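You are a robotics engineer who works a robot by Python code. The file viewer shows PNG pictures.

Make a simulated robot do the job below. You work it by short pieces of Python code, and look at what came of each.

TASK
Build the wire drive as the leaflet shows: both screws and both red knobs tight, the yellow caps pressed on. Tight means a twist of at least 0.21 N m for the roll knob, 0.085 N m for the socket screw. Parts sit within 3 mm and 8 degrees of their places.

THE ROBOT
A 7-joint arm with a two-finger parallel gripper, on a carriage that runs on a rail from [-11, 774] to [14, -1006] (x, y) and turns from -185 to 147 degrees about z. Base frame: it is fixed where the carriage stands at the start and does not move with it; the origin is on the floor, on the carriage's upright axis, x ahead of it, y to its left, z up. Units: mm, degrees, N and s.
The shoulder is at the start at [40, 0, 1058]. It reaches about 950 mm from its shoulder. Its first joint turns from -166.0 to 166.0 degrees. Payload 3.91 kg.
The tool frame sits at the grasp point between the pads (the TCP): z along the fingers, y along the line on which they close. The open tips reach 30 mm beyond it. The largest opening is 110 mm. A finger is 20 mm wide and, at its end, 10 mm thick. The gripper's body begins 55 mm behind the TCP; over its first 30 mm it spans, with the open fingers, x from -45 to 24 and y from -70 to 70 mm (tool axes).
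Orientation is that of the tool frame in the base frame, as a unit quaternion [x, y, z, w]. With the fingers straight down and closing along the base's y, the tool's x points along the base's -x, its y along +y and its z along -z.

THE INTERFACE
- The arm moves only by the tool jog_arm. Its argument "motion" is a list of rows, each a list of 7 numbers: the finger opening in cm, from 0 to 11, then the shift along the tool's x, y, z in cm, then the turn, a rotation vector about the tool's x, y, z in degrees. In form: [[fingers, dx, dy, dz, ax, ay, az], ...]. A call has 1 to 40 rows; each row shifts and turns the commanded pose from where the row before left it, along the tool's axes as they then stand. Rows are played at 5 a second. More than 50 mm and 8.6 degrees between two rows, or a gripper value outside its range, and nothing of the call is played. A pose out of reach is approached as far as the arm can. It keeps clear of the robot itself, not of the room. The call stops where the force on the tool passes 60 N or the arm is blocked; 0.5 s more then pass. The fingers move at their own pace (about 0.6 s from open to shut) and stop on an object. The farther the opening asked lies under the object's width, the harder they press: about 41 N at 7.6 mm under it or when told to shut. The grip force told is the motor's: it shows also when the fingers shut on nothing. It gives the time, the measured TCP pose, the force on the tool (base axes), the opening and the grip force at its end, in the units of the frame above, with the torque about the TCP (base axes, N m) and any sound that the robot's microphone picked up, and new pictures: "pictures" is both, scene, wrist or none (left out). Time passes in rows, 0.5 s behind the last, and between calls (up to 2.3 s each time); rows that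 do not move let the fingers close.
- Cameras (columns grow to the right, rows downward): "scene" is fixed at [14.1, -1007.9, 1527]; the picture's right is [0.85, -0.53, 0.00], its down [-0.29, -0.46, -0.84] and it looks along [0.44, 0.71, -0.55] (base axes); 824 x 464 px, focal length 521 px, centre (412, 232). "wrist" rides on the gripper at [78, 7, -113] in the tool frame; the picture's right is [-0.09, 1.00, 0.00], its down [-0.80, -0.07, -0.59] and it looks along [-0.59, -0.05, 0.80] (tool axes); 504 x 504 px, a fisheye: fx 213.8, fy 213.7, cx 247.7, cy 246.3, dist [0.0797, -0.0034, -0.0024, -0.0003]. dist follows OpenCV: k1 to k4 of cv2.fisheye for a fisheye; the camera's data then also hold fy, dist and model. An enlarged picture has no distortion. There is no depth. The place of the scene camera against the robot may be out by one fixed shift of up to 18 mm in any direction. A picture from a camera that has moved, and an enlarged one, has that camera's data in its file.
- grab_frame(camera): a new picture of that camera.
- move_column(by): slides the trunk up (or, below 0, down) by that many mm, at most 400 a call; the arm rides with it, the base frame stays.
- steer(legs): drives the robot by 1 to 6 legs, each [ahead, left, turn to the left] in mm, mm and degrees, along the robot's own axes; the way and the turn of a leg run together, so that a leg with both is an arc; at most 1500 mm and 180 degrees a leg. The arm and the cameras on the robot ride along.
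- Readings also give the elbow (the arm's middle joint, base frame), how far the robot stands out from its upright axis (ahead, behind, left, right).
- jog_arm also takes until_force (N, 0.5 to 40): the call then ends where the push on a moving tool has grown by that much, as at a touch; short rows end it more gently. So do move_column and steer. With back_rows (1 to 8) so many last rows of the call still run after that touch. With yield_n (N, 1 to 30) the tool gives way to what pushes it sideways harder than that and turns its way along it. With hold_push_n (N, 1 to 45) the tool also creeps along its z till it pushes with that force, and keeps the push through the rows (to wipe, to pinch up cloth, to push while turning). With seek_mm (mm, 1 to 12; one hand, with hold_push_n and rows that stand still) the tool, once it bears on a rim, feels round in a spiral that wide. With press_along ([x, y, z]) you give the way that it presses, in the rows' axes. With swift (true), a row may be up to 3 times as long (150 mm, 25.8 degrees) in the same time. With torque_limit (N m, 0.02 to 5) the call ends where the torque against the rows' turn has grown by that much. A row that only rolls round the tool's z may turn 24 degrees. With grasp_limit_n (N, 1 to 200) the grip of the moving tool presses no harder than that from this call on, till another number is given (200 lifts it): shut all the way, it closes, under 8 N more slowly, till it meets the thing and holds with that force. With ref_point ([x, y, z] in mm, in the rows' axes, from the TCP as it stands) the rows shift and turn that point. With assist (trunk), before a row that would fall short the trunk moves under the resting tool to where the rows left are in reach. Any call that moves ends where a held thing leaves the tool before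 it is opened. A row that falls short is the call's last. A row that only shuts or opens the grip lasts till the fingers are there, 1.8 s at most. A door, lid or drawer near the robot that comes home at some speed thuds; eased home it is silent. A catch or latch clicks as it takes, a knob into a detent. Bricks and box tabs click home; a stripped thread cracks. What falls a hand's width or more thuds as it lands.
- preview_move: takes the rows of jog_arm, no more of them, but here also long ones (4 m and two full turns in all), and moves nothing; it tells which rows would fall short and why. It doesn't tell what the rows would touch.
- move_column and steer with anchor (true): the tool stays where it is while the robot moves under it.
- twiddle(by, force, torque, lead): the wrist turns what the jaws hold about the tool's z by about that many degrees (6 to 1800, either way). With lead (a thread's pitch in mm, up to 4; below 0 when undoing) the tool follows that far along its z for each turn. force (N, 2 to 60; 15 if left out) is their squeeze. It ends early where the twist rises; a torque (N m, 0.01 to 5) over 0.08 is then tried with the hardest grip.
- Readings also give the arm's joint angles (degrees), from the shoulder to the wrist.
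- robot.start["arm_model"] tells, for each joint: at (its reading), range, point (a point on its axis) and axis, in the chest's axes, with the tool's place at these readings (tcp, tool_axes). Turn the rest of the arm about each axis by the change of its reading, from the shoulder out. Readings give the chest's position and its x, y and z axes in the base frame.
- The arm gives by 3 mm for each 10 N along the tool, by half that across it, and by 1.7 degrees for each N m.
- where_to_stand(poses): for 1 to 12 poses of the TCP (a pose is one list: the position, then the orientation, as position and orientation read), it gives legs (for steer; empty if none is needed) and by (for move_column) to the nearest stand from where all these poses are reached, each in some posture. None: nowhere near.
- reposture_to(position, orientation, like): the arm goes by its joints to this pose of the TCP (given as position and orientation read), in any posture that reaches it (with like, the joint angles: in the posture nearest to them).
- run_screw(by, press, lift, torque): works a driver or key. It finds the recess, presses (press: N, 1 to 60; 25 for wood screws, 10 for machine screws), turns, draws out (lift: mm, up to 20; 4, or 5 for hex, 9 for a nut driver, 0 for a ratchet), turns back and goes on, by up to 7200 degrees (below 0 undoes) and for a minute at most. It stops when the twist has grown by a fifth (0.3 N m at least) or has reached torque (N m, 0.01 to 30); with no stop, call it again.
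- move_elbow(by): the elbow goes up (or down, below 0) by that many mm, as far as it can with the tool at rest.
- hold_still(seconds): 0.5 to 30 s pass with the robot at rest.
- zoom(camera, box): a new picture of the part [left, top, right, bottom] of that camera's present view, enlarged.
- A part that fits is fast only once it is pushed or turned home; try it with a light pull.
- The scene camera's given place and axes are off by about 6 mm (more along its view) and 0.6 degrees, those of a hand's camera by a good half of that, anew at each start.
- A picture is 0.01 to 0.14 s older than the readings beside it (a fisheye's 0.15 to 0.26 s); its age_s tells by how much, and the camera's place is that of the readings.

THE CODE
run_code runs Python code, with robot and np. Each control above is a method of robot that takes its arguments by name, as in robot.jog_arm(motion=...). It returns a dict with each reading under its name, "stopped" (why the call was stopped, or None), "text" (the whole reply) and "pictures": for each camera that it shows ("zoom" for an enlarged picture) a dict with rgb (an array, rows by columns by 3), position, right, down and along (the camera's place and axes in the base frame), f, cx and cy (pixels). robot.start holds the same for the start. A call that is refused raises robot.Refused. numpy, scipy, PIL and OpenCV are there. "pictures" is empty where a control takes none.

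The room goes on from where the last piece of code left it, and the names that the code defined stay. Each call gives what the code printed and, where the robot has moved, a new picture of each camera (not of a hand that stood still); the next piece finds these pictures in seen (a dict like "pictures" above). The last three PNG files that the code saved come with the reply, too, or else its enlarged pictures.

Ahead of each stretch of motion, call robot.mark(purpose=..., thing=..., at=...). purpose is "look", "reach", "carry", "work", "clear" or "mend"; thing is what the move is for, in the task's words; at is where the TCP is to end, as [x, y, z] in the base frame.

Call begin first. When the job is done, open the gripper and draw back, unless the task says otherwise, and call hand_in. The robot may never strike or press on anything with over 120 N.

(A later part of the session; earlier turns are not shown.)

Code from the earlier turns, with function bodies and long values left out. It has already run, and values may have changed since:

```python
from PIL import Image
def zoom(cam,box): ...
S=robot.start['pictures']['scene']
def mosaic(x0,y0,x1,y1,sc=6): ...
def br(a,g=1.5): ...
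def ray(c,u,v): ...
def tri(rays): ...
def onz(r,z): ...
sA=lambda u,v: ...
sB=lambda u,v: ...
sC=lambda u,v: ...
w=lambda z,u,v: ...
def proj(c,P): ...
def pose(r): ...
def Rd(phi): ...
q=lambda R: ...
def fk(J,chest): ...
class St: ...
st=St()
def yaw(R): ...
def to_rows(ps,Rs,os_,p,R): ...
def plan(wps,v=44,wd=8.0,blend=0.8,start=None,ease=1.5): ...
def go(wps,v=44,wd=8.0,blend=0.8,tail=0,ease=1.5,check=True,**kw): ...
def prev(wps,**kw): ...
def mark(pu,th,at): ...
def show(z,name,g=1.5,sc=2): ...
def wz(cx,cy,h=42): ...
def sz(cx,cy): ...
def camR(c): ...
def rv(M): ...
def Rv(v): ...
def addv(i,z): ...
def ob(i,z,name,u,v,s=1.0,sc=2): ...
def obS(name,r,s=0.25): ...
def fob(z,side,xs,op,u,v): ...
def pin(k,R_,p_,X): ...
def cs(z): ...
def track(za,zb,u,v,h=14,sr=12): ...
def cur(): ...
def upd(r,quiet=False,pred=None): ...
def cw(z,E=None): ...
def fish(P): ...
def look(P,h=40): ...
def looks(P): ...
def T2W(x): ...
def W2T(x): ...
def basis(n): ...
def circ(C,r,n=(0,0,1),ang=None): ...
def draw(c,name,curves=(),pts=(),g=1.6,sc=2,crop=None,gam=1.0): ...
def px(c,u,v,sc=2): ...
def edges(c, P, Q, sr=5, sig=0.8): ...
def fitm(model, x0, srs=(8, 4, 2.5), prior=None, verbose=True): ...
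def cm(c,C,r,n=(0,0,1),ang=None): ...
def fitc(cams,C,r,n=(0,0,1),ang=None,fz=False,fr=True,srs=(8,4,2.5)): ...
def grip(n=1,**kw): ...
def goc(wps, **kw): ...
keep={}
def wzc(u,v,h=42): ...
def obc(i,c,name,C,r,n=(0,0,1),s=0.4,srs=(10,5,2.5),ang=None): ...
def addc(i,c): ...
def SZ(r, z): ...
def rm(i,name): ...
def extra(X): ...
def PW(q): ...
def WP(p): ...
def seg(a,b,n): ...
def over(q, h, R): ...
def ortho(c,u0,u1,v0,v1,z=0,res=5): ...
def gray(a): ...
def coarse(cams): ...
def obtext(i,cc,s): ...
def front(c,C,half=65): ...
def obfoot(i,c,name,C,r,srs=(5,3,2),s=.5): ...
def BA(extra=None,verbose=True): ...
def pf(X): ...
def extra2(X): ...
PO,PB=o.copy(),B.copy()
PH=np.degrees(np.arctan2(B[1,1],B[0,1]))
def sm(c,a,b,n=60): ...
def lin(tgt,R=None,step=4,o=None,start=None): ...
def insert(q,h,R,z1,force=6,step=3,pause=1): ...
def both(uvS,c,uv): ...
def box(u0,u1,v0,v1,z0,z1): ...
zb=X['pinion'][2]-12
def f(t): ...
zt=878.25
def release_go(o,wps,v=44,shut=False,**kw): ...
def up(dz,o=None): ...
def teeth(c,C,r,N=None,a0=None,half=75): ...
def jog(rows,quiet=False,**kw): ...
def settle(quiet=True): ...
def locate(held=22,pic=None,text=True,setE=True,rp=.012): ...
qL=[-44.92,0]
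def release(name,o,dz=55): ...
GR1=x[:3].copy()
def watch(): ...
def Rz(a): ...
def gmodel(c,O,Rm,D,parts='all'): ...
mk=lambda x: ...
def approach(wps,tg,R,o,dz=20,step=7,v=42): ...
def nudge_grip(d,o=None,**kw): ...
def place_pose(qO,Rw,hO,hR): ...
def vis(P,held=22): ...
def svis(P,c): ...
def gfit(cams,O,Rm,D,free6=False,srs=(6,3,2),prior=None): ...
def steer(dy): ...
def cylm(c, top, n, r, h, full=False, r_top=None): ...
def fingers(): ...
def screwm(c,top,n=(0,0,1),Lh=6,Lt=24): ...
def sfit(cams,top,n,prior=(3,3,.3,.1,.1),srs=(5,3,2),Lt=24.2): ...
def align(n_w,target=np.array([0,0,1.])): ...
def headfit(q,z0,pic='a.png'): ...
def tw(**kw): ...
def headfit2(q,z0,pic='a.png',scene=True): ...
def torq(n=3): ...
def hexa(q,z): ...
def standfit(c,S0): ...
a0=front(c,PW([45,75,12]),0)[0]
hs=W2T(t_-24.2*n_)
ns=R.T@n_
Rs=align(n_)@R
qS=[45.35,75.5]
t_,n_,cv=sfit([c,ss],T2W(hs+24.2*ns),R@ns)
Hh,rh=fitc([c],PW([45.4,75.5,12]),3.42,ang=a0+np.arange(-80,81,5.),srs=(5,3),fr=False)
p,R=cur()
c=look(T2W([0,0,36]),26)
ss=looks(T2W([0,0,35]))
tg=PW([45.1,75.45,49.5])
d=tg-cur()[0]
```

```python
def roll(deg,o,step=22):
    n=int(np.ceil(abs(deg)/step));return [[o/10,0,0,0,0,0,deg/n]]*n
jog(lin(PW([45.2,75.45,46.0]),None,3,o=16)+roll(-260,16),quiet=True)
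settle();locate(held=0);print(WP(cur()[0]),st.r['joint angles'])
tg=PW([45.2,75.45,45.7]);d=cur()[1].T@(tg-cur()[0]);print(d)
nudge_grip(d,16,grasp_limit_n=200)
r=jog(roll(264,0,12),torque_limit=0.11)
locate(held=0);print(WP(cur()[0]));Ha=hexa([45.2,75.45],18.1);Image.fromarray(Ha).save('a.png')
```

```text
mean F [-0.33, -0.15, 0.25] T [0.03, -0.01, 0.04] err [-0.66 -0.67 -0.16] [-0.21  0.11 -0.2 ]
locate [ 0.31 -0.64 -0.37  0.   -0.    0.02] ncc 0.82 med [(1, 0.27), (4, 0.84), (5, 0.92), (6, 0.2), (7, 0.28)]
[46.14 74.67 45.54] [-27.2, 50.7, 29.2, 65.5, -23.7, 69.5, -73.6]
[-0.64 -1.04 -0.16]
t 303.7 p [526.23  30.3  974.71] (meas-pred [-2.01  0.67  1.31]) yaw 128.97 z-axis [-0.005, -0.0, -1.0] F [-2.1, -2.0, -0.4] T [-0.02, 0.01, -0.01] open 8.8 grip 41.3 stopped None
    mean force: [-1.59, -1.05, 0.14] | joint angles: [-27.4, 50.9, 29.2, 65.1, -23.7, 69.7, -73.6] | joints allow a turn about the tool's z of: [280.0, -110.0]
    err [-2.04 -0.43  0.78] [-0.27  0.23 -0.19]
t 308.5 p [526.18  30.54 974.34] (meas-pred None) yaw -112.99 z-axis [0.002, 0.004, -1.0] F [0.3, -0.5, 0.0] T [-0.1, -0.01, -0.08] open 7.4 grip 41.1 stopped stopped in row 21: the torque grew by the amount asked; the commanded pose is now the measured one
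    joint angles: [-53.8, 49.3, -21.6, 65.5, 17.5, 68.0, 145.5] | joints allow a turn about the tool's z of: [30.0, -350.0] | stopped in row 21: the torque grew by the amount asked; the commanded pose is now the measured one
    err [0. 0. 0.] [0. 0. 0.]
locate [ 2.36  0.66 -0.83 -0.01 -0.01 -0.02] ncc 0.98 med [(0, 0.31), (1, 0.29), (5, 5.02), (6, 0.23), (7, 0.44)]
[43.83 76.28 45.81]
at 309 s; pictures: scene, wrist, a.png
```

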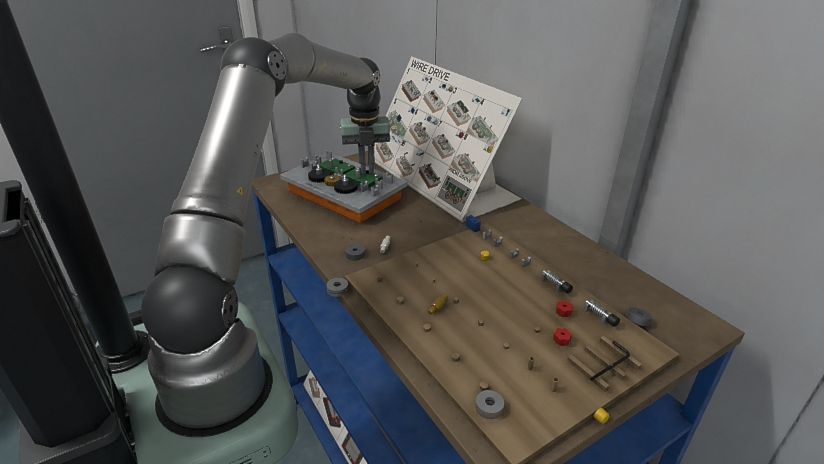

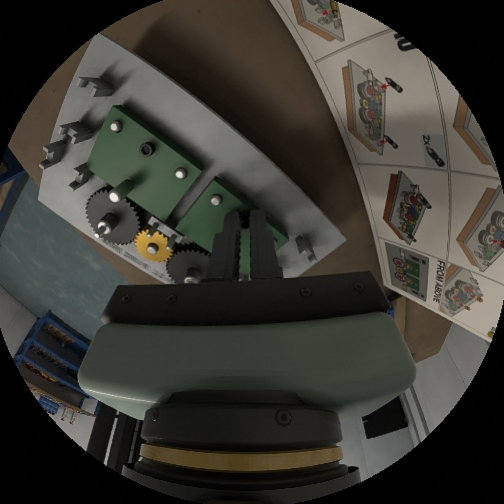

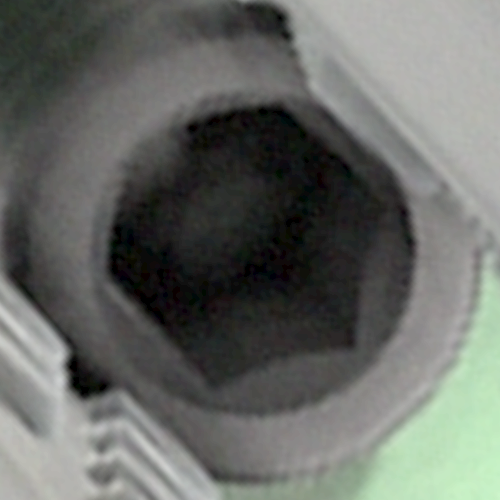

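```python
for i in range(4):
    r=jog([[0,0,0,0,0,0,2.5]]*2,quiet=True);print(r['wrist_torque'],r['wrist_force'],'%.2f'%yaw(cur()[1]),r['joint angles'][6])
settle();locate(held=0);Hc=hexa([45.2,75.45],18.1);Image.fromarray(np.hstack([Ha,Hc])).save('a.png')
sb=looks([640,-250,905]);draw(sb,'b.png',sc=3,crop=(950,400,1550,1000));draw(keep['blue'],'c.png')
```

```text
[-0.01, 0.0, 0.19] [0.1, -0.7, -0.4] -117.07 149.3
[0.0, -0.03, 0.15] [0.0, -1.6, 0.1] -122.34 153.9
[0.01, 0.0, 0.21] [0.4, 0.0, -0.1] -127.03 158.3
[0.04, -0.06, 0.23] [0.6, -0.8, -0.1] -132.05 162.8
mean F [0.36, -0.26, 0.11] T [-0.07, -0.03, 0.12] err [ 1.52 -0.52  0.22] [-0.02  0.01  0.73]
locate [-0.84 -0.66 -0.52  0.    0.    0.02] ncc 0.71 med [(0, 0.64), (2, 0.45), (5, 0.23), (6, 0.41), (7, 0.36)]
at 312 s; pictures: scene, wrist, a.png, b.png, c.png
```

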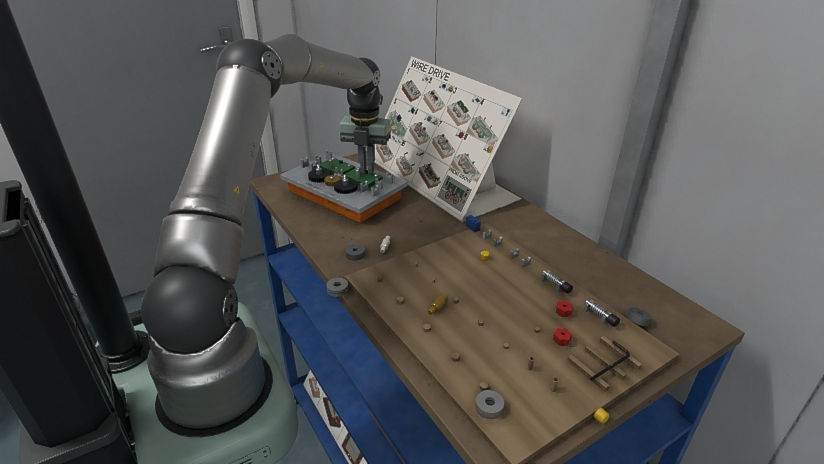

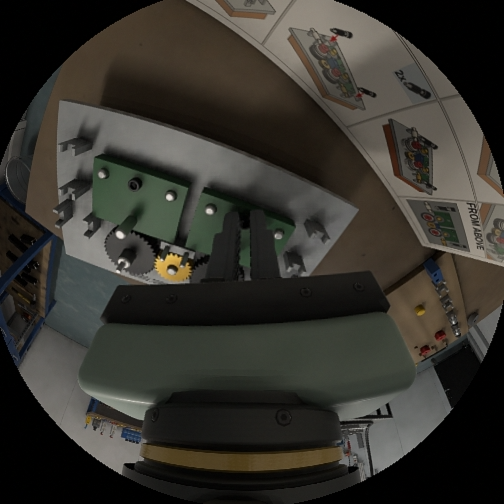

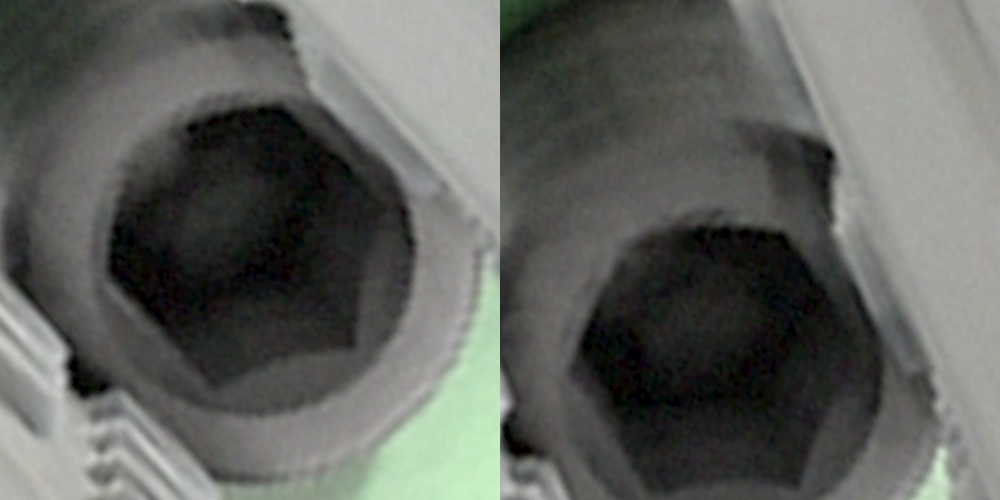

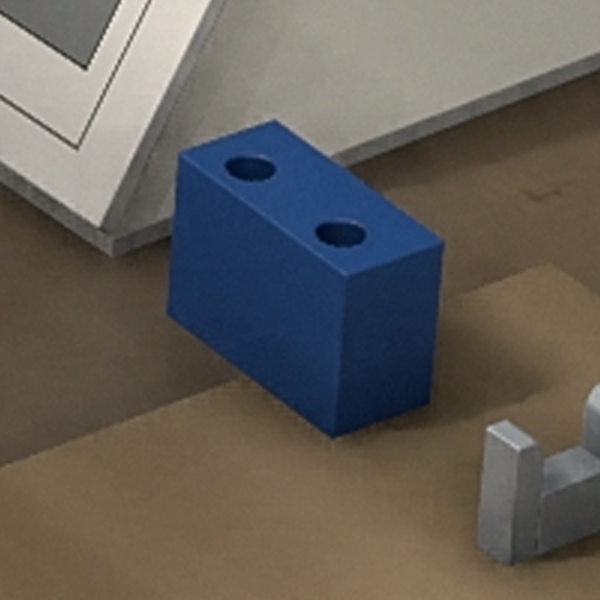

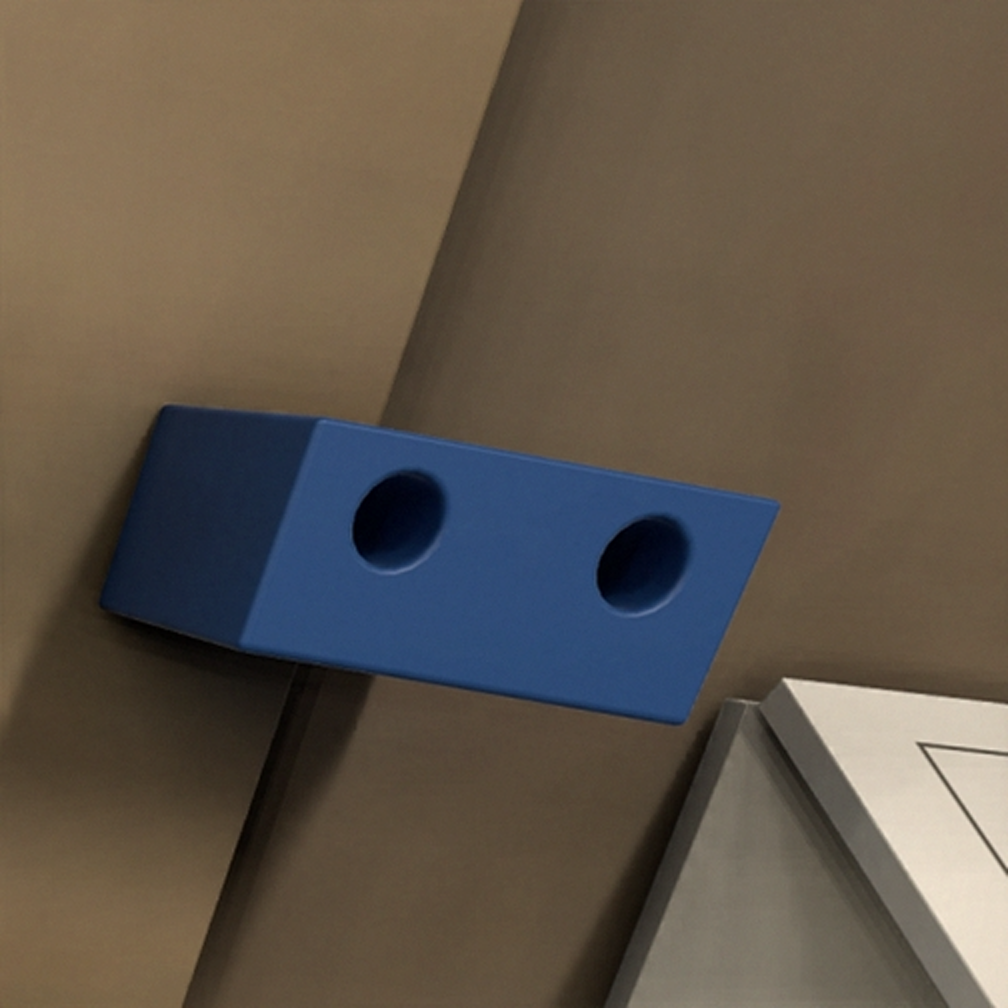

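```python
def bmodel(c,O,Rm,D,holes=True):
    W=lambda q:O+np.array(q,float)@Rm.T;out=[];l=Rm.T@(c['position']-O)
    def ln(a,b,k=16): P,Q=seg(a,b,k);out.append((c,W(P),W(Q)))
    L_,bk,fr,h=D['L'],D['bk'],D['fr'],D['h'];cs_=[(-L_,-fr),(L_,-fr),(L_,bk),(-L_,bk)];vs=D.get('vis') or [l[1]<-fr-10,l[0]>L_+10,l[1]>bk+10,l[0]<-L_-10]
    for i in range(4):
        a,b=cs_[i],cs_[(i+1)%4];ln([*a,0],[*b,0])
        if vs[i]: ln([*a,-h],[*b,-h])
        if vs[i]!=vs[i-1]: ln([*a,0],[*a,-h])
    ang=np.arange(0,360,12.)
    for s in(-1,1): out.append((c,W(circ([s*D['d'],0,0],D['r'],ang=ang)),W(circ([s*D['d'],0,0],D['r'],ang=ang+1))))
    return out
kb=keep['blue']
h1,e1=tri([px(sb,950+251,400+168,3),px(kb,644,566)]);h2,e2=tri([px(sb,950+340,400+234,3),px(kb,401,522)]);print(h1,h2,e1,e2)
Ob_=(h1+h2)/2;th=np.degrees(np.arctan2(*(h1-h2)[1::-1]));print(th)
BD=dict(L=16,bk=5.5,fr=10,h=Ob_[2]-zb,d=9,r=3);ks=list(BD)
x=fitm(lambda x:bmodel(sb,x[:3],Rz(x[3]),dict(zip(ks,x[4:])))+bmodel(kb,x[:3],Rz(x[3]),dict(zip(ks,x[4:]))),np.r_[Ob_,th,list(BD.values())],srs=(8,5,3,2))
BD=dict(zip(ks,x[4:]));OB,RB=x[:3],Rz(x[3])
draw(kb,'a.png',[m[1] for m in bmodel(kb,OB,RB,BD)],crop=(50,350,850,780))
cl_=wzc(438,225,42);draw(cl_,'b.png')
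```

```text
[ 643.96 -236.44  915.02] [ 644.11 -254.14  914.9 ] [0.14 0.14] [0.09 0.09]
90.47427389849888
fit [ 644.   -245.6   914.91   90.65   16.69    5.38    9.86   23.33    8.88    3.04] med res 0.34 out 0.03
at 312 s; pictures: a.png, b.png
```

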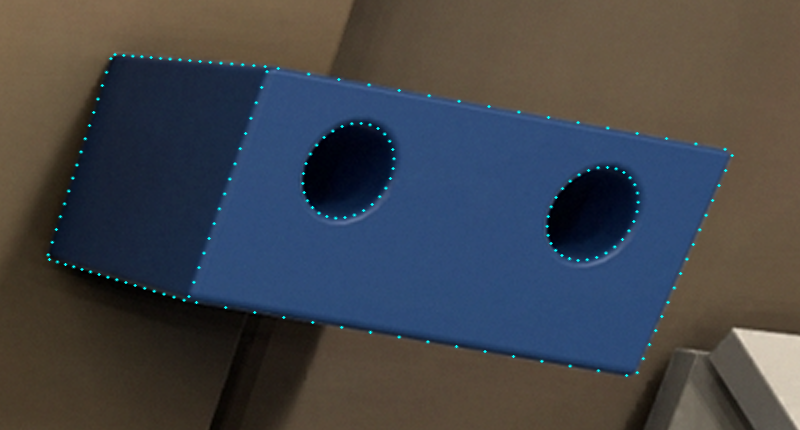

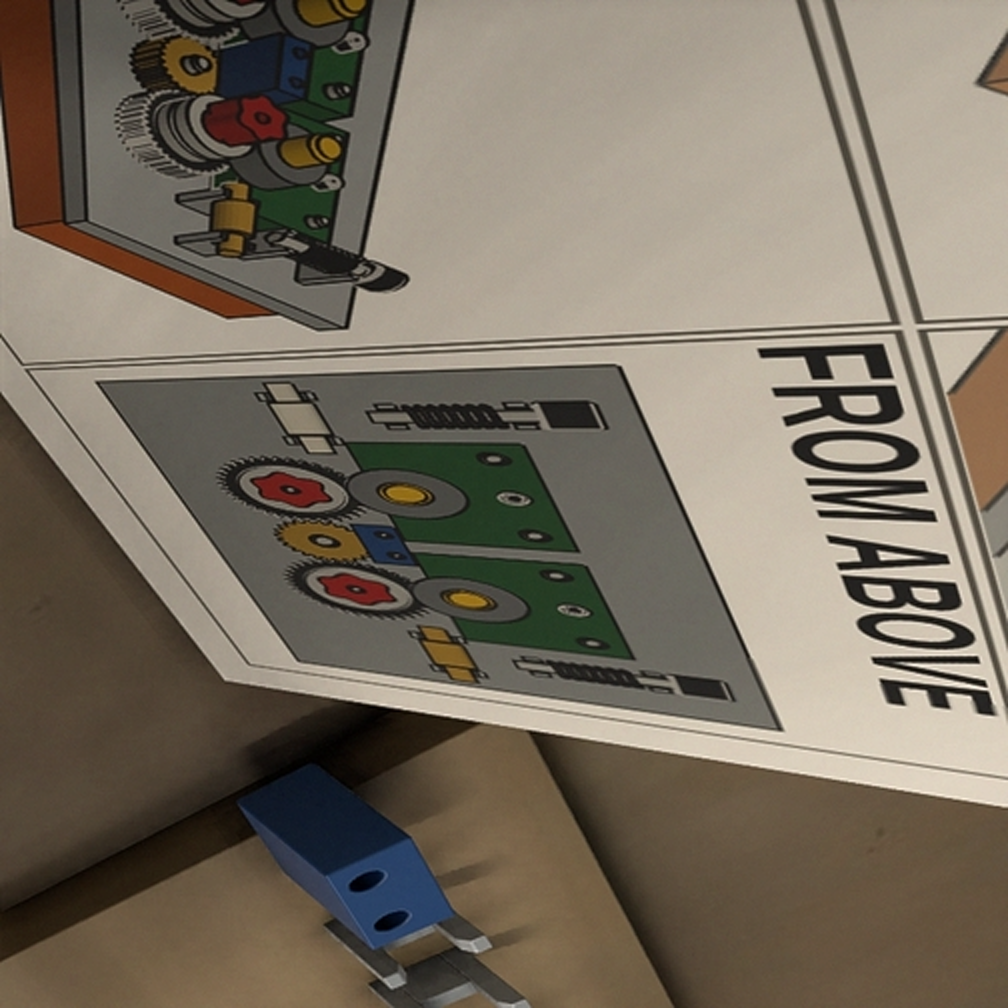

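```python
release('socket screw',17)
Cb=OB+RB@[0,(BD['bk']-BD['fr'])/2,0];Tb=Cb+[0,0,20];Rb_=Rd(x[3]-180);p,R=cur();print(Tb,yaw(Rb_))
mark('reach','blue block',Tb)
rows=approach([(p+[0,0,50],R,17),([590,-190,1025],Rd(-95),30)],Tb,Rb_,30,dz=20,step=7)
print(robot.preview_move(motion=rows)['text'])
jog(rows);settle();watch()
def bfit(cams,O,Rm,prior,srs=(10,5,3,2)):
    Ds=[]
    for c in cams:
        l=Rm.T@(c['position']-O);Ds.append({**BD,'vis':[l[1]<-BD['fr']-15,l[0]>BD['L']+15,l[1]>BD['bk']+15,l[0]<-BD['L']-15]})
    masks=[[(vis(P,0) if 'E' in c else svis(P,c)) for _,P,Q in bmodel(c,O,Rm,D)] for c,D in zip(cams,Ds)]
    def model(x): return [(c,P[m],Q[m]) for c,ms,D in zip(cams,masks,Ds) for (_,P,Q),m in zip(bmodel(c,O+x[:3],Rv(x[3:])@Rm,D),ms) if m.sum()>2]
    x=fitm(model,np.zeros(6),srs,prior=prior)
    return O+x[:3],Rv(x[3:])@Rm,[[m[1] for m in model(x) if m[0] is c] for c in cams]
c=look(Cb-[0,0,8],44);O_,R_,cv=bfit([c],OB,RB,[10,10,1e-3,1e-3,1e-3,5]);print(W2T(O_+R_@[0,(BD['bk']-BD['fr'])/2,0]),cur()[1].T@R_);draw(c,'a.png',cv[0])
```

```text
[ 646.24 -245.58  934.91] -89.35085858774525
every row is in reach
t 315.6 p [ 646.93 -244.6   935.02] (meas-pred [0.77 1.08 0.12]) yaw -89.27 z-axis [-0.004, 0.002, -1.0] F [0.4, 0.1, 0.3] T [0.01, 0.01, -0.02] open 29.8 grip 0.0 stopped None
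    joint angles: [-26.0, 46.9, -17.8, 75.9, 15.2, 59.7, 94.9] | joints allow a turn about the tool's z of: [100.0, -310.0]
    err [3.34 0.69 0.11] [0.08 0.31 0.35]
mean F [0.04, -0.08, 0.21] T [0.0, -0.01, 0.01] err [3.43 0.58 0.12] [0.07 0.31 0.34]
roll moved [0.007, 0.011, 0.0] tilt [-0.16  0.1 ]
fit [ 0.49  1.52 -0.    0.   -0.   -0.56] med res 0.37 out 0.06
[ 0.48 -0.22 20.12] [[ 1.    0.01  0.  ]
 [ 0.01 -1.   -0.  ]
 [ 0.    0.   -1.  ]]
at 316 s; pictures: scene, wrist, a.png
```

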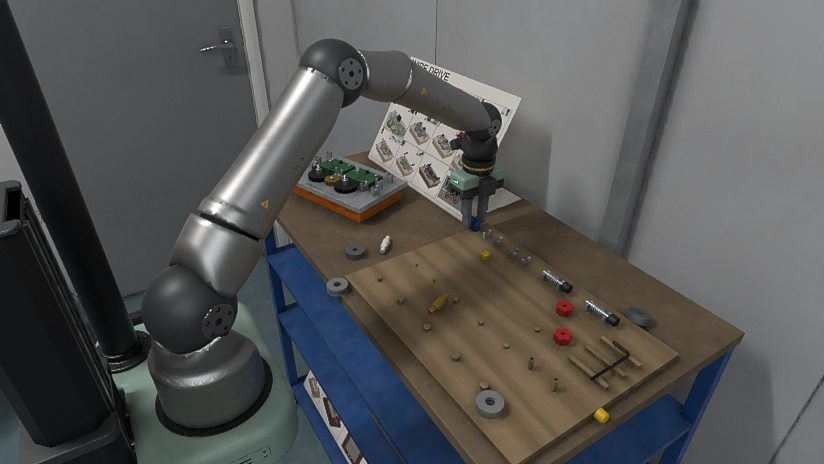

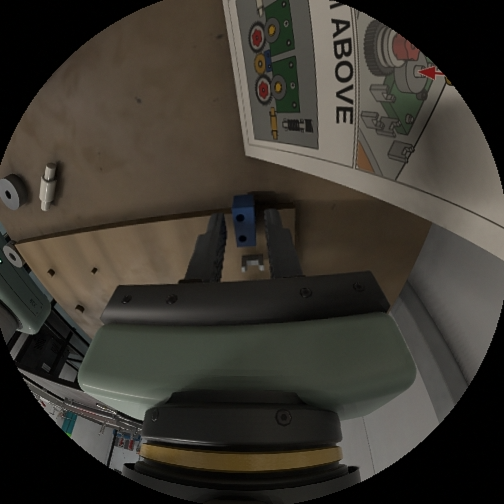

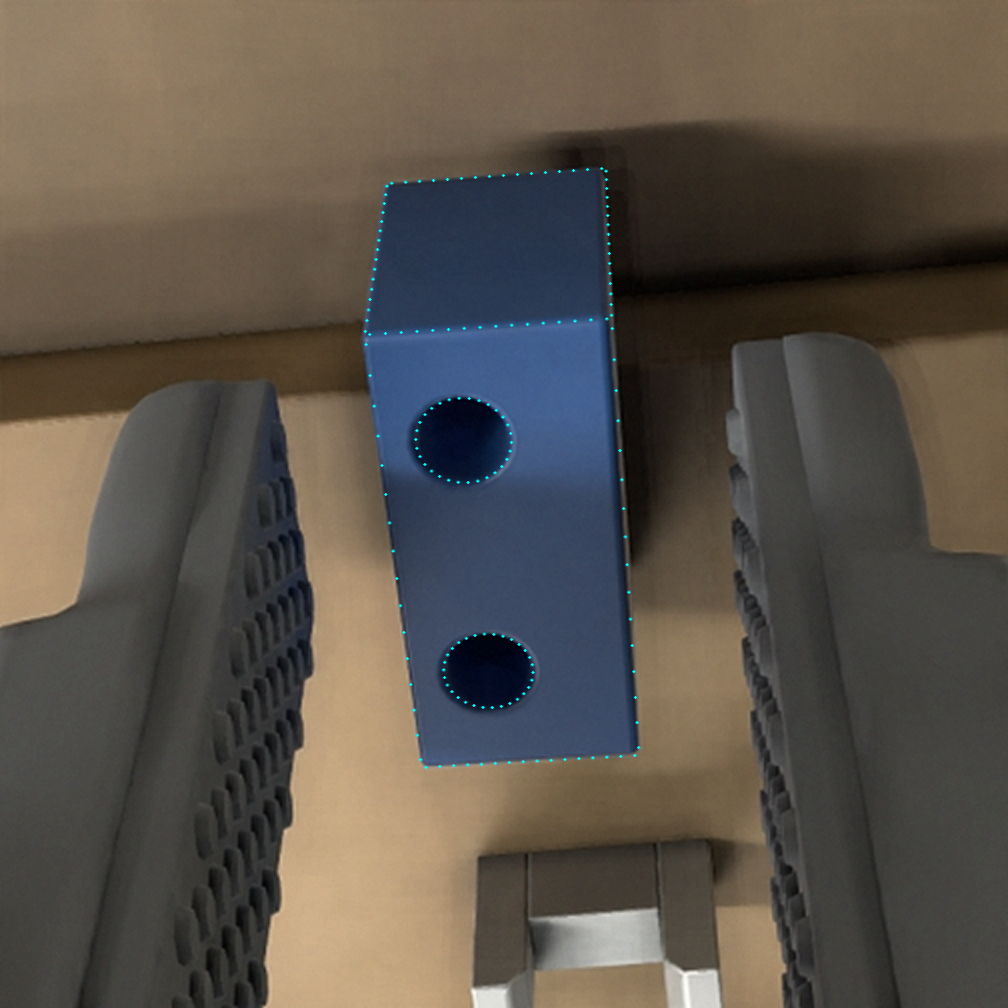

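```python
grip(2);p,R=cur()
c=look(Cb-[0,0,8],44);O_,R_,cv=bfit([c],O_,R_,[10,10,1e-3,.5,.5,5]);hO=R.T@(O_-p);hR=R.T@R_;print(hO,hR)
qB=[0,24.8];pt,Rt=place_pose(qB+[33.5+23.5],PB,hO,hR);print(pt,yaw(Rt))
mark('carry','blue block',pt-[0,0,21])
rows,o=plan([(p+[0,0,55],R,0),([590,-195,1028],Rd(-30),0),([510,-50,1032],Rd(55),0),(pt+[0,0,22],Rt,0),(pt,Rt,0)],wd=8.3,ease=2)
print(len(rows),robot.preview_move(motion=rows)['text']);jog(rows);settle();locate(held=0)
p,R=cur();c=look(T2W([0,0,30]),44);ss=looks(T2W([0,0,35]))
O_,R_,cv=bfit([c,ss],T2W(hO),R@hR,[5,5,2,2,2,3],srs=(5,3,2));print(WP(O_),rv(R_@PB.T),W2T(O_));draw(c,'a.png',cv[0]);draw(ss,'b.png',cv[1],sc=3,crop=(950,400,1550,1000))
```

```text
t 316.8 p [ 647.08 -244.57  935.03] (meas-pred [0.06 0.05 0.01]) yaw -89.28 z-axis [-0.004, 0.002, -1.0] F [0.0, -0.3, 0.0] T [-0.02, 0.02, 0.03] open 15.0 grip 41.4 stopped None
    mean force: [-0.06, 0.21, 0.04] | joint angles: [-26.0, 46.9, -17.8, 75.9, 15.2, 59.7, 94.9] | joints allow a turn about the tool's z of: [100.0, -310.0]
    err [3.43 0.63 0.12] [0.07 0.31 0.34]
fit [ 0.29  0.02  0.   -0.16  0.03  0.56] med res 0.34 out 0.07
[ 0.5  -2.21 20.13] [[ 1.  0.  0.]
 [ 0. -1. -0.]
 [ 0.  0. -1.]]
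[ 462.75   54.35 1004.82] 110.25767406284649
28 every row is in reach
t 322.8 p [ 461.52   55.03 1003.71] (meas-pred [-1.29  0.72 -1.15]) yaw 110.32 z-axis [0.012, -0.005, -1.0] F [-0.3, 0.3, -0.5] T [0.02, 0.06, -0.03] open 15.0 grip 40.9 stopped None
    joint angles: [-33.5, 43.5, 25.6, 72.5, -19.5, 68.0, -50.2] | joints allow a turn about the tool's z of: [260.0, -140.0]
    err [0.71 0.14 0.33] [ 0.01 -0.09  0.4 ]
mean F [-0.27, 0.1, 0.28] T [0.02, 0.0, 0.0] err [ 0.72 -0.09  0.63] [ 0.01 -0.09  0.31]
locate [ 1.42 -1.37 -0.46  0.    0.02  0.01] ncc 0.99 med [(0, 0.19), (1, 0.33), (6, 0.54), (7, 0.24)]
fit [-0.08  0.69 -0.79 -0.77 -0.81 -0.38] med res 0.41 out 0.10
[ 0.22 24.95 54.83] [-0.84 -1.2  -0.41] [-0.18 -2.37 20.92]
at 323 s; pictures: scene, wrist, a.png, b.png
```

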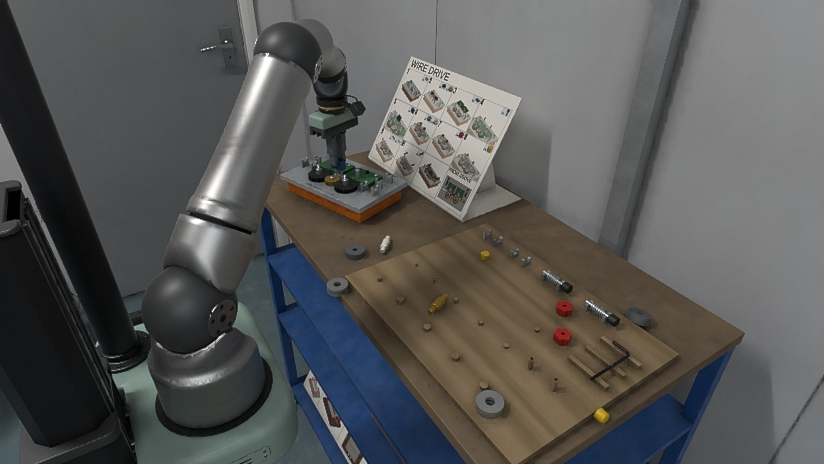

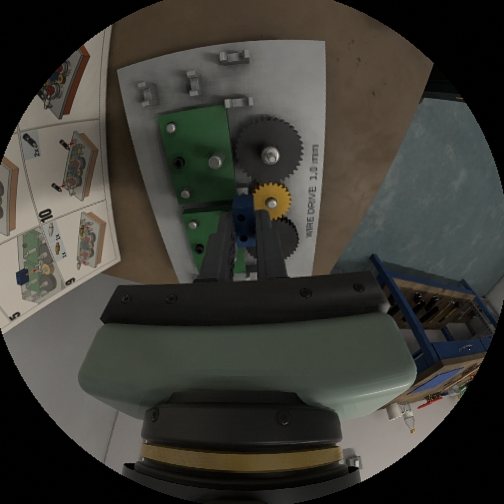

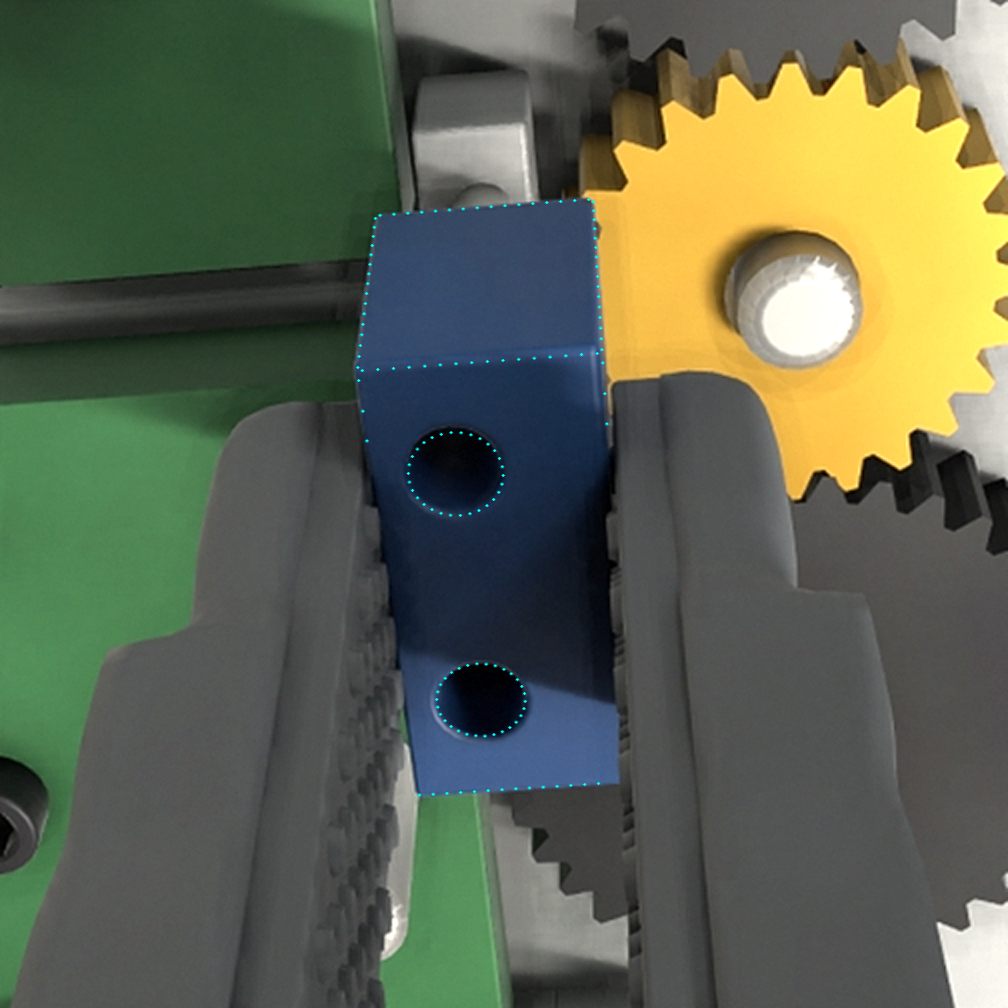

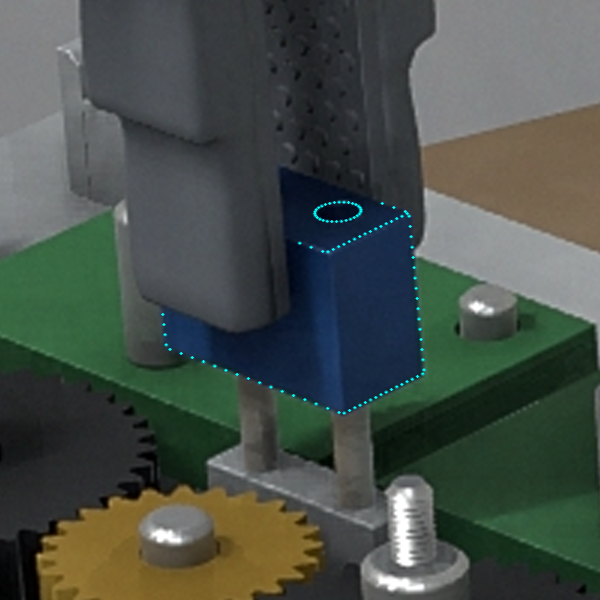

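```python
hb=W2T(O_+R_@[0,0,-23.5]);Rt=Rv([.5,.75,.3])@R
insert([0,24.8],hb,Rt,11,force=6,step=3)
settle();locate(held=0);print(WP(T2W(hb)))
ss=looks(T2W([0,0,35]));draw(ss,'b.png',sc=3,crop=(950,400,1550,1000),g=2)
```

```text
t 325.5 p [462.08  54.49 985.47] (meas-pred [-0.72  0.86  2.36]) yaw 110.67 z-axis [-0.002, 0.005, -1.0] F [0.1, -1.2, 4.2] T [-0.05, -0.03, 0.02] open 15.0 grip 40.9 stopped None
    joint angles: [-33.0, 44.6, 25.7, 73.7, -19.3, 65.8, -50.7] | joints allow a turn about the tool's z of: [260.0, -140.0]
    err [ 1.46 -0.53  2.44] [ 0.05 -0.03  0.46]
held at [-1.1  24.4  13.36]
mean F [-0.36, -0.24, 4.64] T [-0.05, 0.0, 0.02] err [ 1.46 -0.49  2.44] [ 0.04 -0.03  0.46]
locate [ 0.44 -1.42 -0.65 -0.01 -0.    0.01] ncc 0.98 med [(0, 0.15), (1, 0.33), (6, 0.29), (7, 0.21)]
[ 0.37 24.34 12.71]
at 326 s; pictures: scene, wrist, b.png
```

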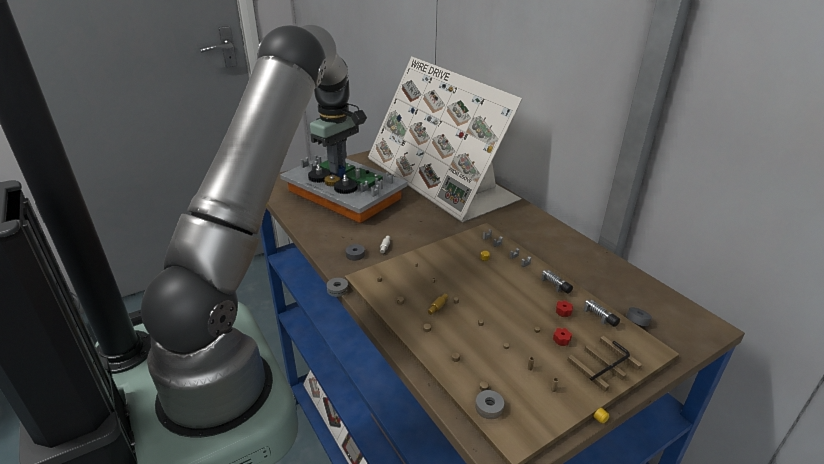

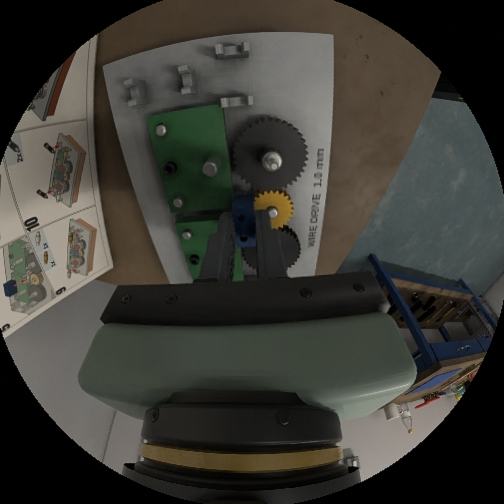

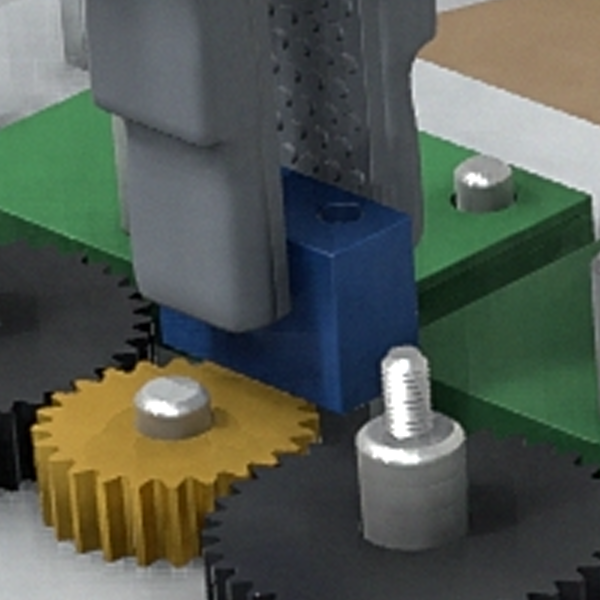

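```python
release('blue block',25)
Tr=np.array([GR1[0],GR1[1],zt+35.3]);p,R=cur();Rr=Rd(1.2)
mark('reach','grooved roll',Tr)
rows=approach([(p+[0,0,45],R,25),([335,-220,1020],Rd(8),54)],Tr,Rr,54,dz=20,step=7)
print(len(rows),robot.preview_move(motion=rows)['text'])
jog(rows);settle()
def rollfit(cams,C,ro,ri,n=(0,0,1),prior=(10,10,1e-3,1e-4,1e-4),srs=(12,6,3,2),h=14):
    n=np.array(n,float);n/=np.linalg.norm(n)
    def full(c,C,n):
        n=n/np.linalg.norm(n);a,b=basis(n);d=c['position']-C;a0=np.degrees(np.arctan2(d@b,d@a))
        return [cm(c,C,ro,n),cm(c,C,ri,n),cm(c,C-n*h,ro,n,a0+np.arange(-50,51,4.))]
    ms=[[(vis(P,0) if ('E' in c and np.allclose(c['E'][0],cur()[0])) else svis(P,c) if 'E' not in c else np.ones(len(P),bool)) for _,P,Q in full(c,C,n)] for c in cams]
    def model(x): return [(c,P[m],Q[m]) for c,mm in zip(cams,ms) for (_,P,Q),m in zip(full(c,C+x[:3],n+np.r_[x[3:],0]),mm) if m.sum()>2]
    x=fitm(model,np.zeros(5),srs,prior=prior);n2=n+np.r_[x[3:],0]
    return C+x[:3],n2/np.linalg.norm(n2),[[m[1] for m in model(x) if m[0] is c] for c in cams]
c=look(GR1,42);C,n_,cv=rollfit([c],GR1,19.95,7.35);print(W2T(C));draw(c,'a.png',cv[0],sc=1.5)
```

```text
22 every row is in reach
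t 331.8 p [ 303.81 -272.67  911.55] (meas-pred [-1.43  0.4  -2.  ]) yaw 1.11 z-axis [-0.002, -0.002, -1.0] F [-0.1, 0.0, 0.6] T [0.0, -0.01, 0.01] open 53.5 grip 0.0 stopped None
    joint angles: [-22.8, 10.2, 5.5, 144.2, -2.4, 25.8, 29.1] | joints allow a turn about the tool's z of: [210.0, -270.0]
    err [ 2.78 -2.   -0.06] [-0.02  0.16  0.34]
mean F [-0.16, -0.07, -0.21] T [0.0, 0.0, 0.02] err [ 2.99 -1.78 -0.05] [-0.02  0.15  0.36]
fit [-0.6   0.89 -0.    0.   -0.  ] med res 0.34 out 0.20
[-0.72  0.37 19.31]
at 332 s; pictures: scene, wrist, a.png
```

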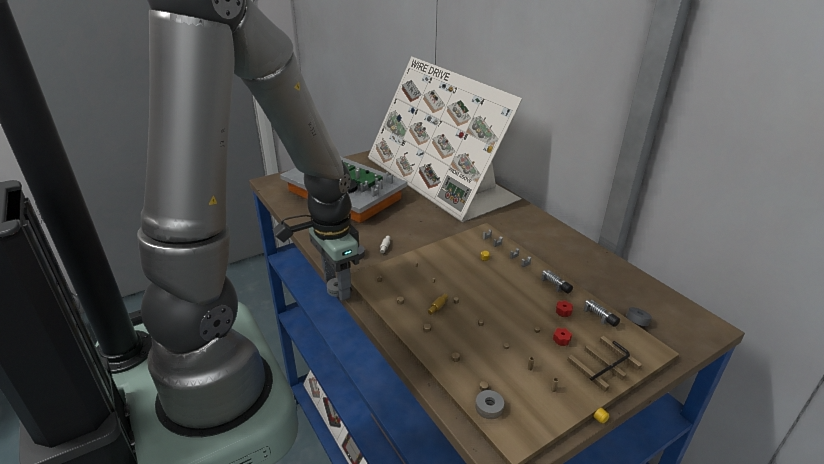

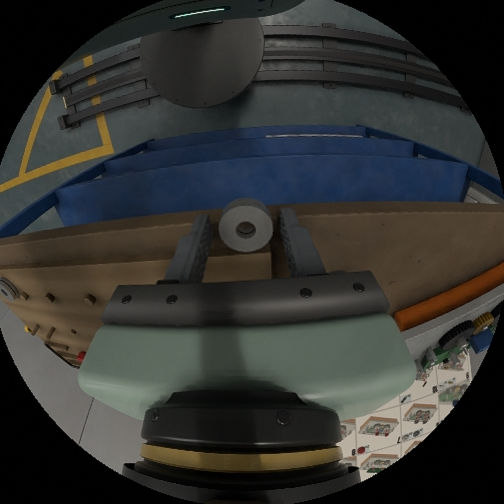

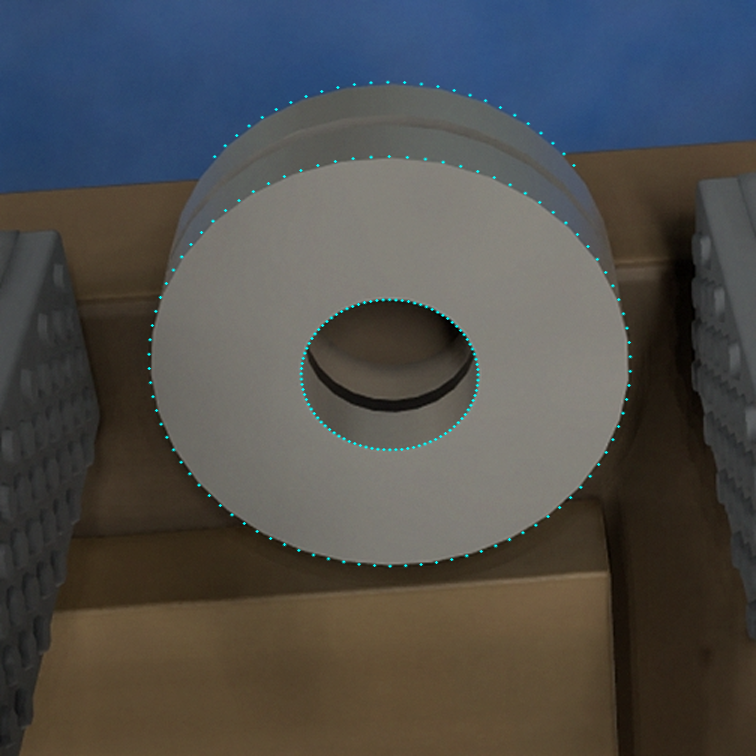

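```python
grip(2);p,R=cur()
c=look(GR1,42);C,n_,cv=rollfit([c],C,19.95,7.35,prior=(10,10,2,1e-4,1e-4));print(W2T(C))
hr=W2T(C-[0,0,14]);Rg=Rd(PH)
mark('carry','grooved roll',over(qL+[12],hr,Rg));h1=over(qL+[39],hr,Rg)
go([(p+[0,0,70],R,0),([395,-20,1025],Rd(16),0),(h1+[0,0,20],Rg,0),(h1,Rg,0)],ease=2)
settle();locate(held=22);p,R=cur()
c=look(T2W([0,0,22]),42);ss=looks(T2W([0,0,28]));C,n_,cv=rollfit([c,ss],T2W(hr-[0,0,14]),19.95,7.35,-R[:,2],prior=(3,3,2,.02,.02),srs=(5,3,2));print(W2T(C),n_,WP(C-14*n_))
draw(c,'a.png',cv[0],sc=1.5);draw(ss,'b.png',cv[1],sc=3,crop=(950,400,1550,1000))
```

```text
t 333.1 p [ 303.99 -272.47  911.5 ] (meas-pred [ 0.07  0.08 -0.1 ]) yaw 1.13 z-axis [-0.001, -0.001, -1.0] F [-0.4, 0.4, 0.3] T [0.0, -0.04, 0.02] open 38.0 grip 41.0 stopped None
    mean force: [-0.33, 0.11, -0.17] | joint angles: [-22.8, 10.2, 5.5, 144.2, -2.4, 25.8, 29.0] | joints allow a turn about the tool's z of: [210.0, -270.0]
    err [ 2.99 -1.77 -0.15] [0.04 0.15 0.36]
fit [ 0.68 -0.4  -0.92 -0.    0.  ] med res 0.27 out 0.02
[-1.35 -0.11 20.16]
t 336.1 p [ 424.67   87.99 1001.06] (meas-pred [-0.38  0.2   0.22]) yaw 20.12 z-axis [0.004, -0.002, -1.0] F [-0.8, -0.1, -1.5] T [-0.01, 0.0, 0.02] open 38.0 grip 41.1 stopped None
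    joint angles: [-44.1, 42.4, 14.8, 72.1, -11.0, 66.9, 39.3] | joints allow a turn about the tool's z of: [160.0, -230.0]
    err [ 0.55 -0.89  0.02] [-0.09 -0.08  0.31]
mean F [0.06, 0.51, -1.31] T [-0.01, -0.03, 0.01] err [ 0.51 -1.37  0.43] [-0.07 -0.08  0.29]
locate [-0.34 -1.06 -0.18  0.01  0.    0.02] ncc 0.99 med [(0, 0.18), (1, 0.16), (2, 0.14), (3, 0.58), (4, 0.4), (5, 0.44)]
fit [ 0.05 -0.07 -0.26 -0.01 -0.  ] med res 0.18 out 0.01
[-1.39 -0.18 20.42] [-0.01 -0.    1.  ] [-43.87  -0.87  39.06]
at 337 s; pictures: scene, wrist, a.png, b.png
```

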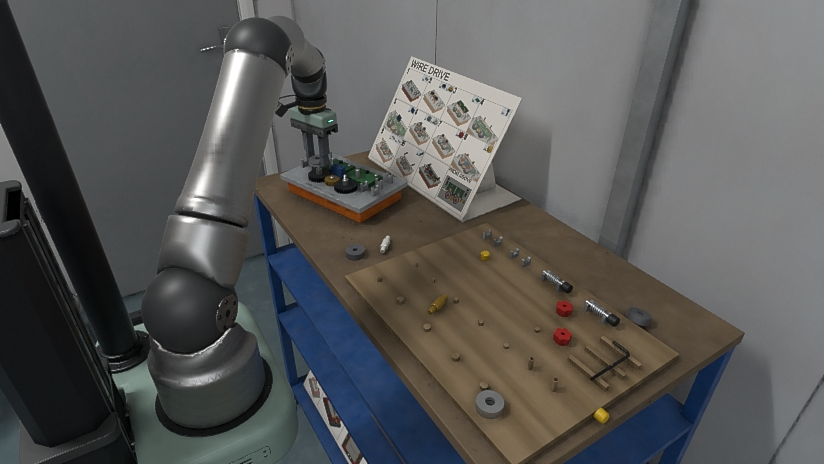

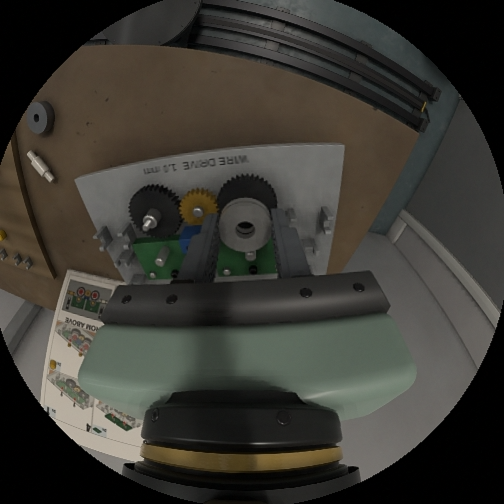

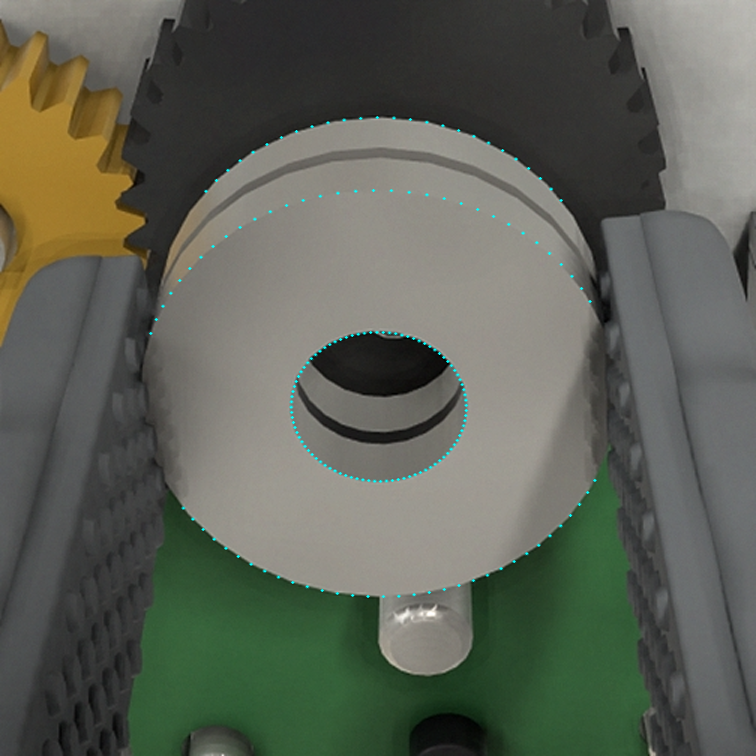

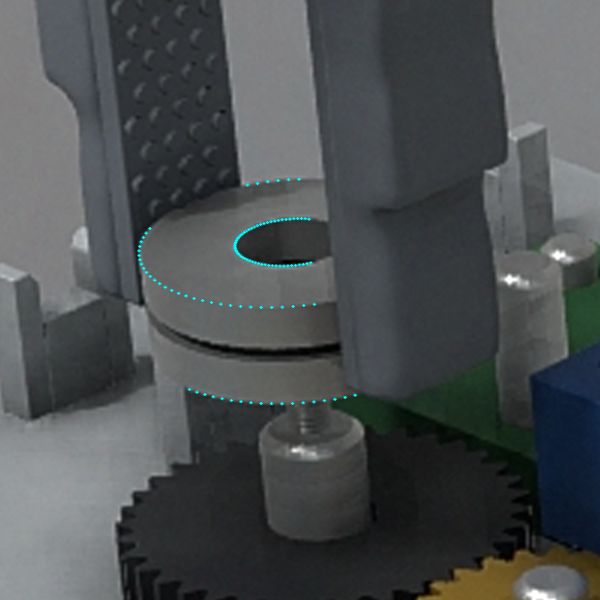

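```python
hr=W2T(C-14*n_);Rg=Rv([0,.35,0])@R
insert(qL,hr,Rg,11,force=7,step=4)
settle();locate(held=22);print(WP(T2W(hr)))
sg2=looks([372,-646,903]);C0=SZ(sC(181,878),zb+14);G2R,n2,cv=rollfit([sg2],C0,19.95,7.35,prior=(10,10,1e-3,.1,.1));print(G2R,n2);draw(sg2,'a.png',cv[0],crop=(550,200,1100,750))
sp2=looks([717,-632,898]);kp=keep['proll2b'];kp1=keep['proll2']
C0=tri([ray(cs(S),460+1082/6,255+348/6),px(kp,455,580)]);print(C0);draw(kp,'b.png',g=2);
```

```text
t 338.9 p [425.22  88.44 973.34] (meas-pred [0.53 0.97 0.41]) yaw 20.07 z-axis [-0.005, 0.002, -1.0] F [0.7, 0.6, 0.9] T [-0.05, 0.01, -0.01] open 38.0 grip 40.8 stopped None
    joint angles: [-44.1, 44.3, 14.6, 73.3, -11.0, 63.9, 39.3] | joints allow a turn about the tool's z of: [160.0, -240.0]
    err [ 0.75 -1.33  0.51] [0.16 0.11 0.26]
held at [-45.48   0.39  11.22]
mean F [-0.23, 0.18, 0.74] T [-0.03, -0.02, -0.03] err [ 0.75 -1.38  0.5 ] [0.11 0.11 0.25]
locate [-0.2  -0.33  0.54  0.   -0.01  0.01] ncc 0.99 med [(0, 0.15), (1, 0.19), (2, 0.24), (3, 0.73), (4, 0.39), (5, 0.12)]
[-45.39   0.31  11.87]
fit [ 0.01  0.22 -0.   -0.   -0.  ] med res 0.10 out 0.00
[ 374.77 -644.13  904.23] [-0. -0.  1.]
(array([ 719.67, -630.17,  902.27]), array([0.16, 0.16]))
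at 339 s; pictures: scene, wrist, a.png, b.png
```

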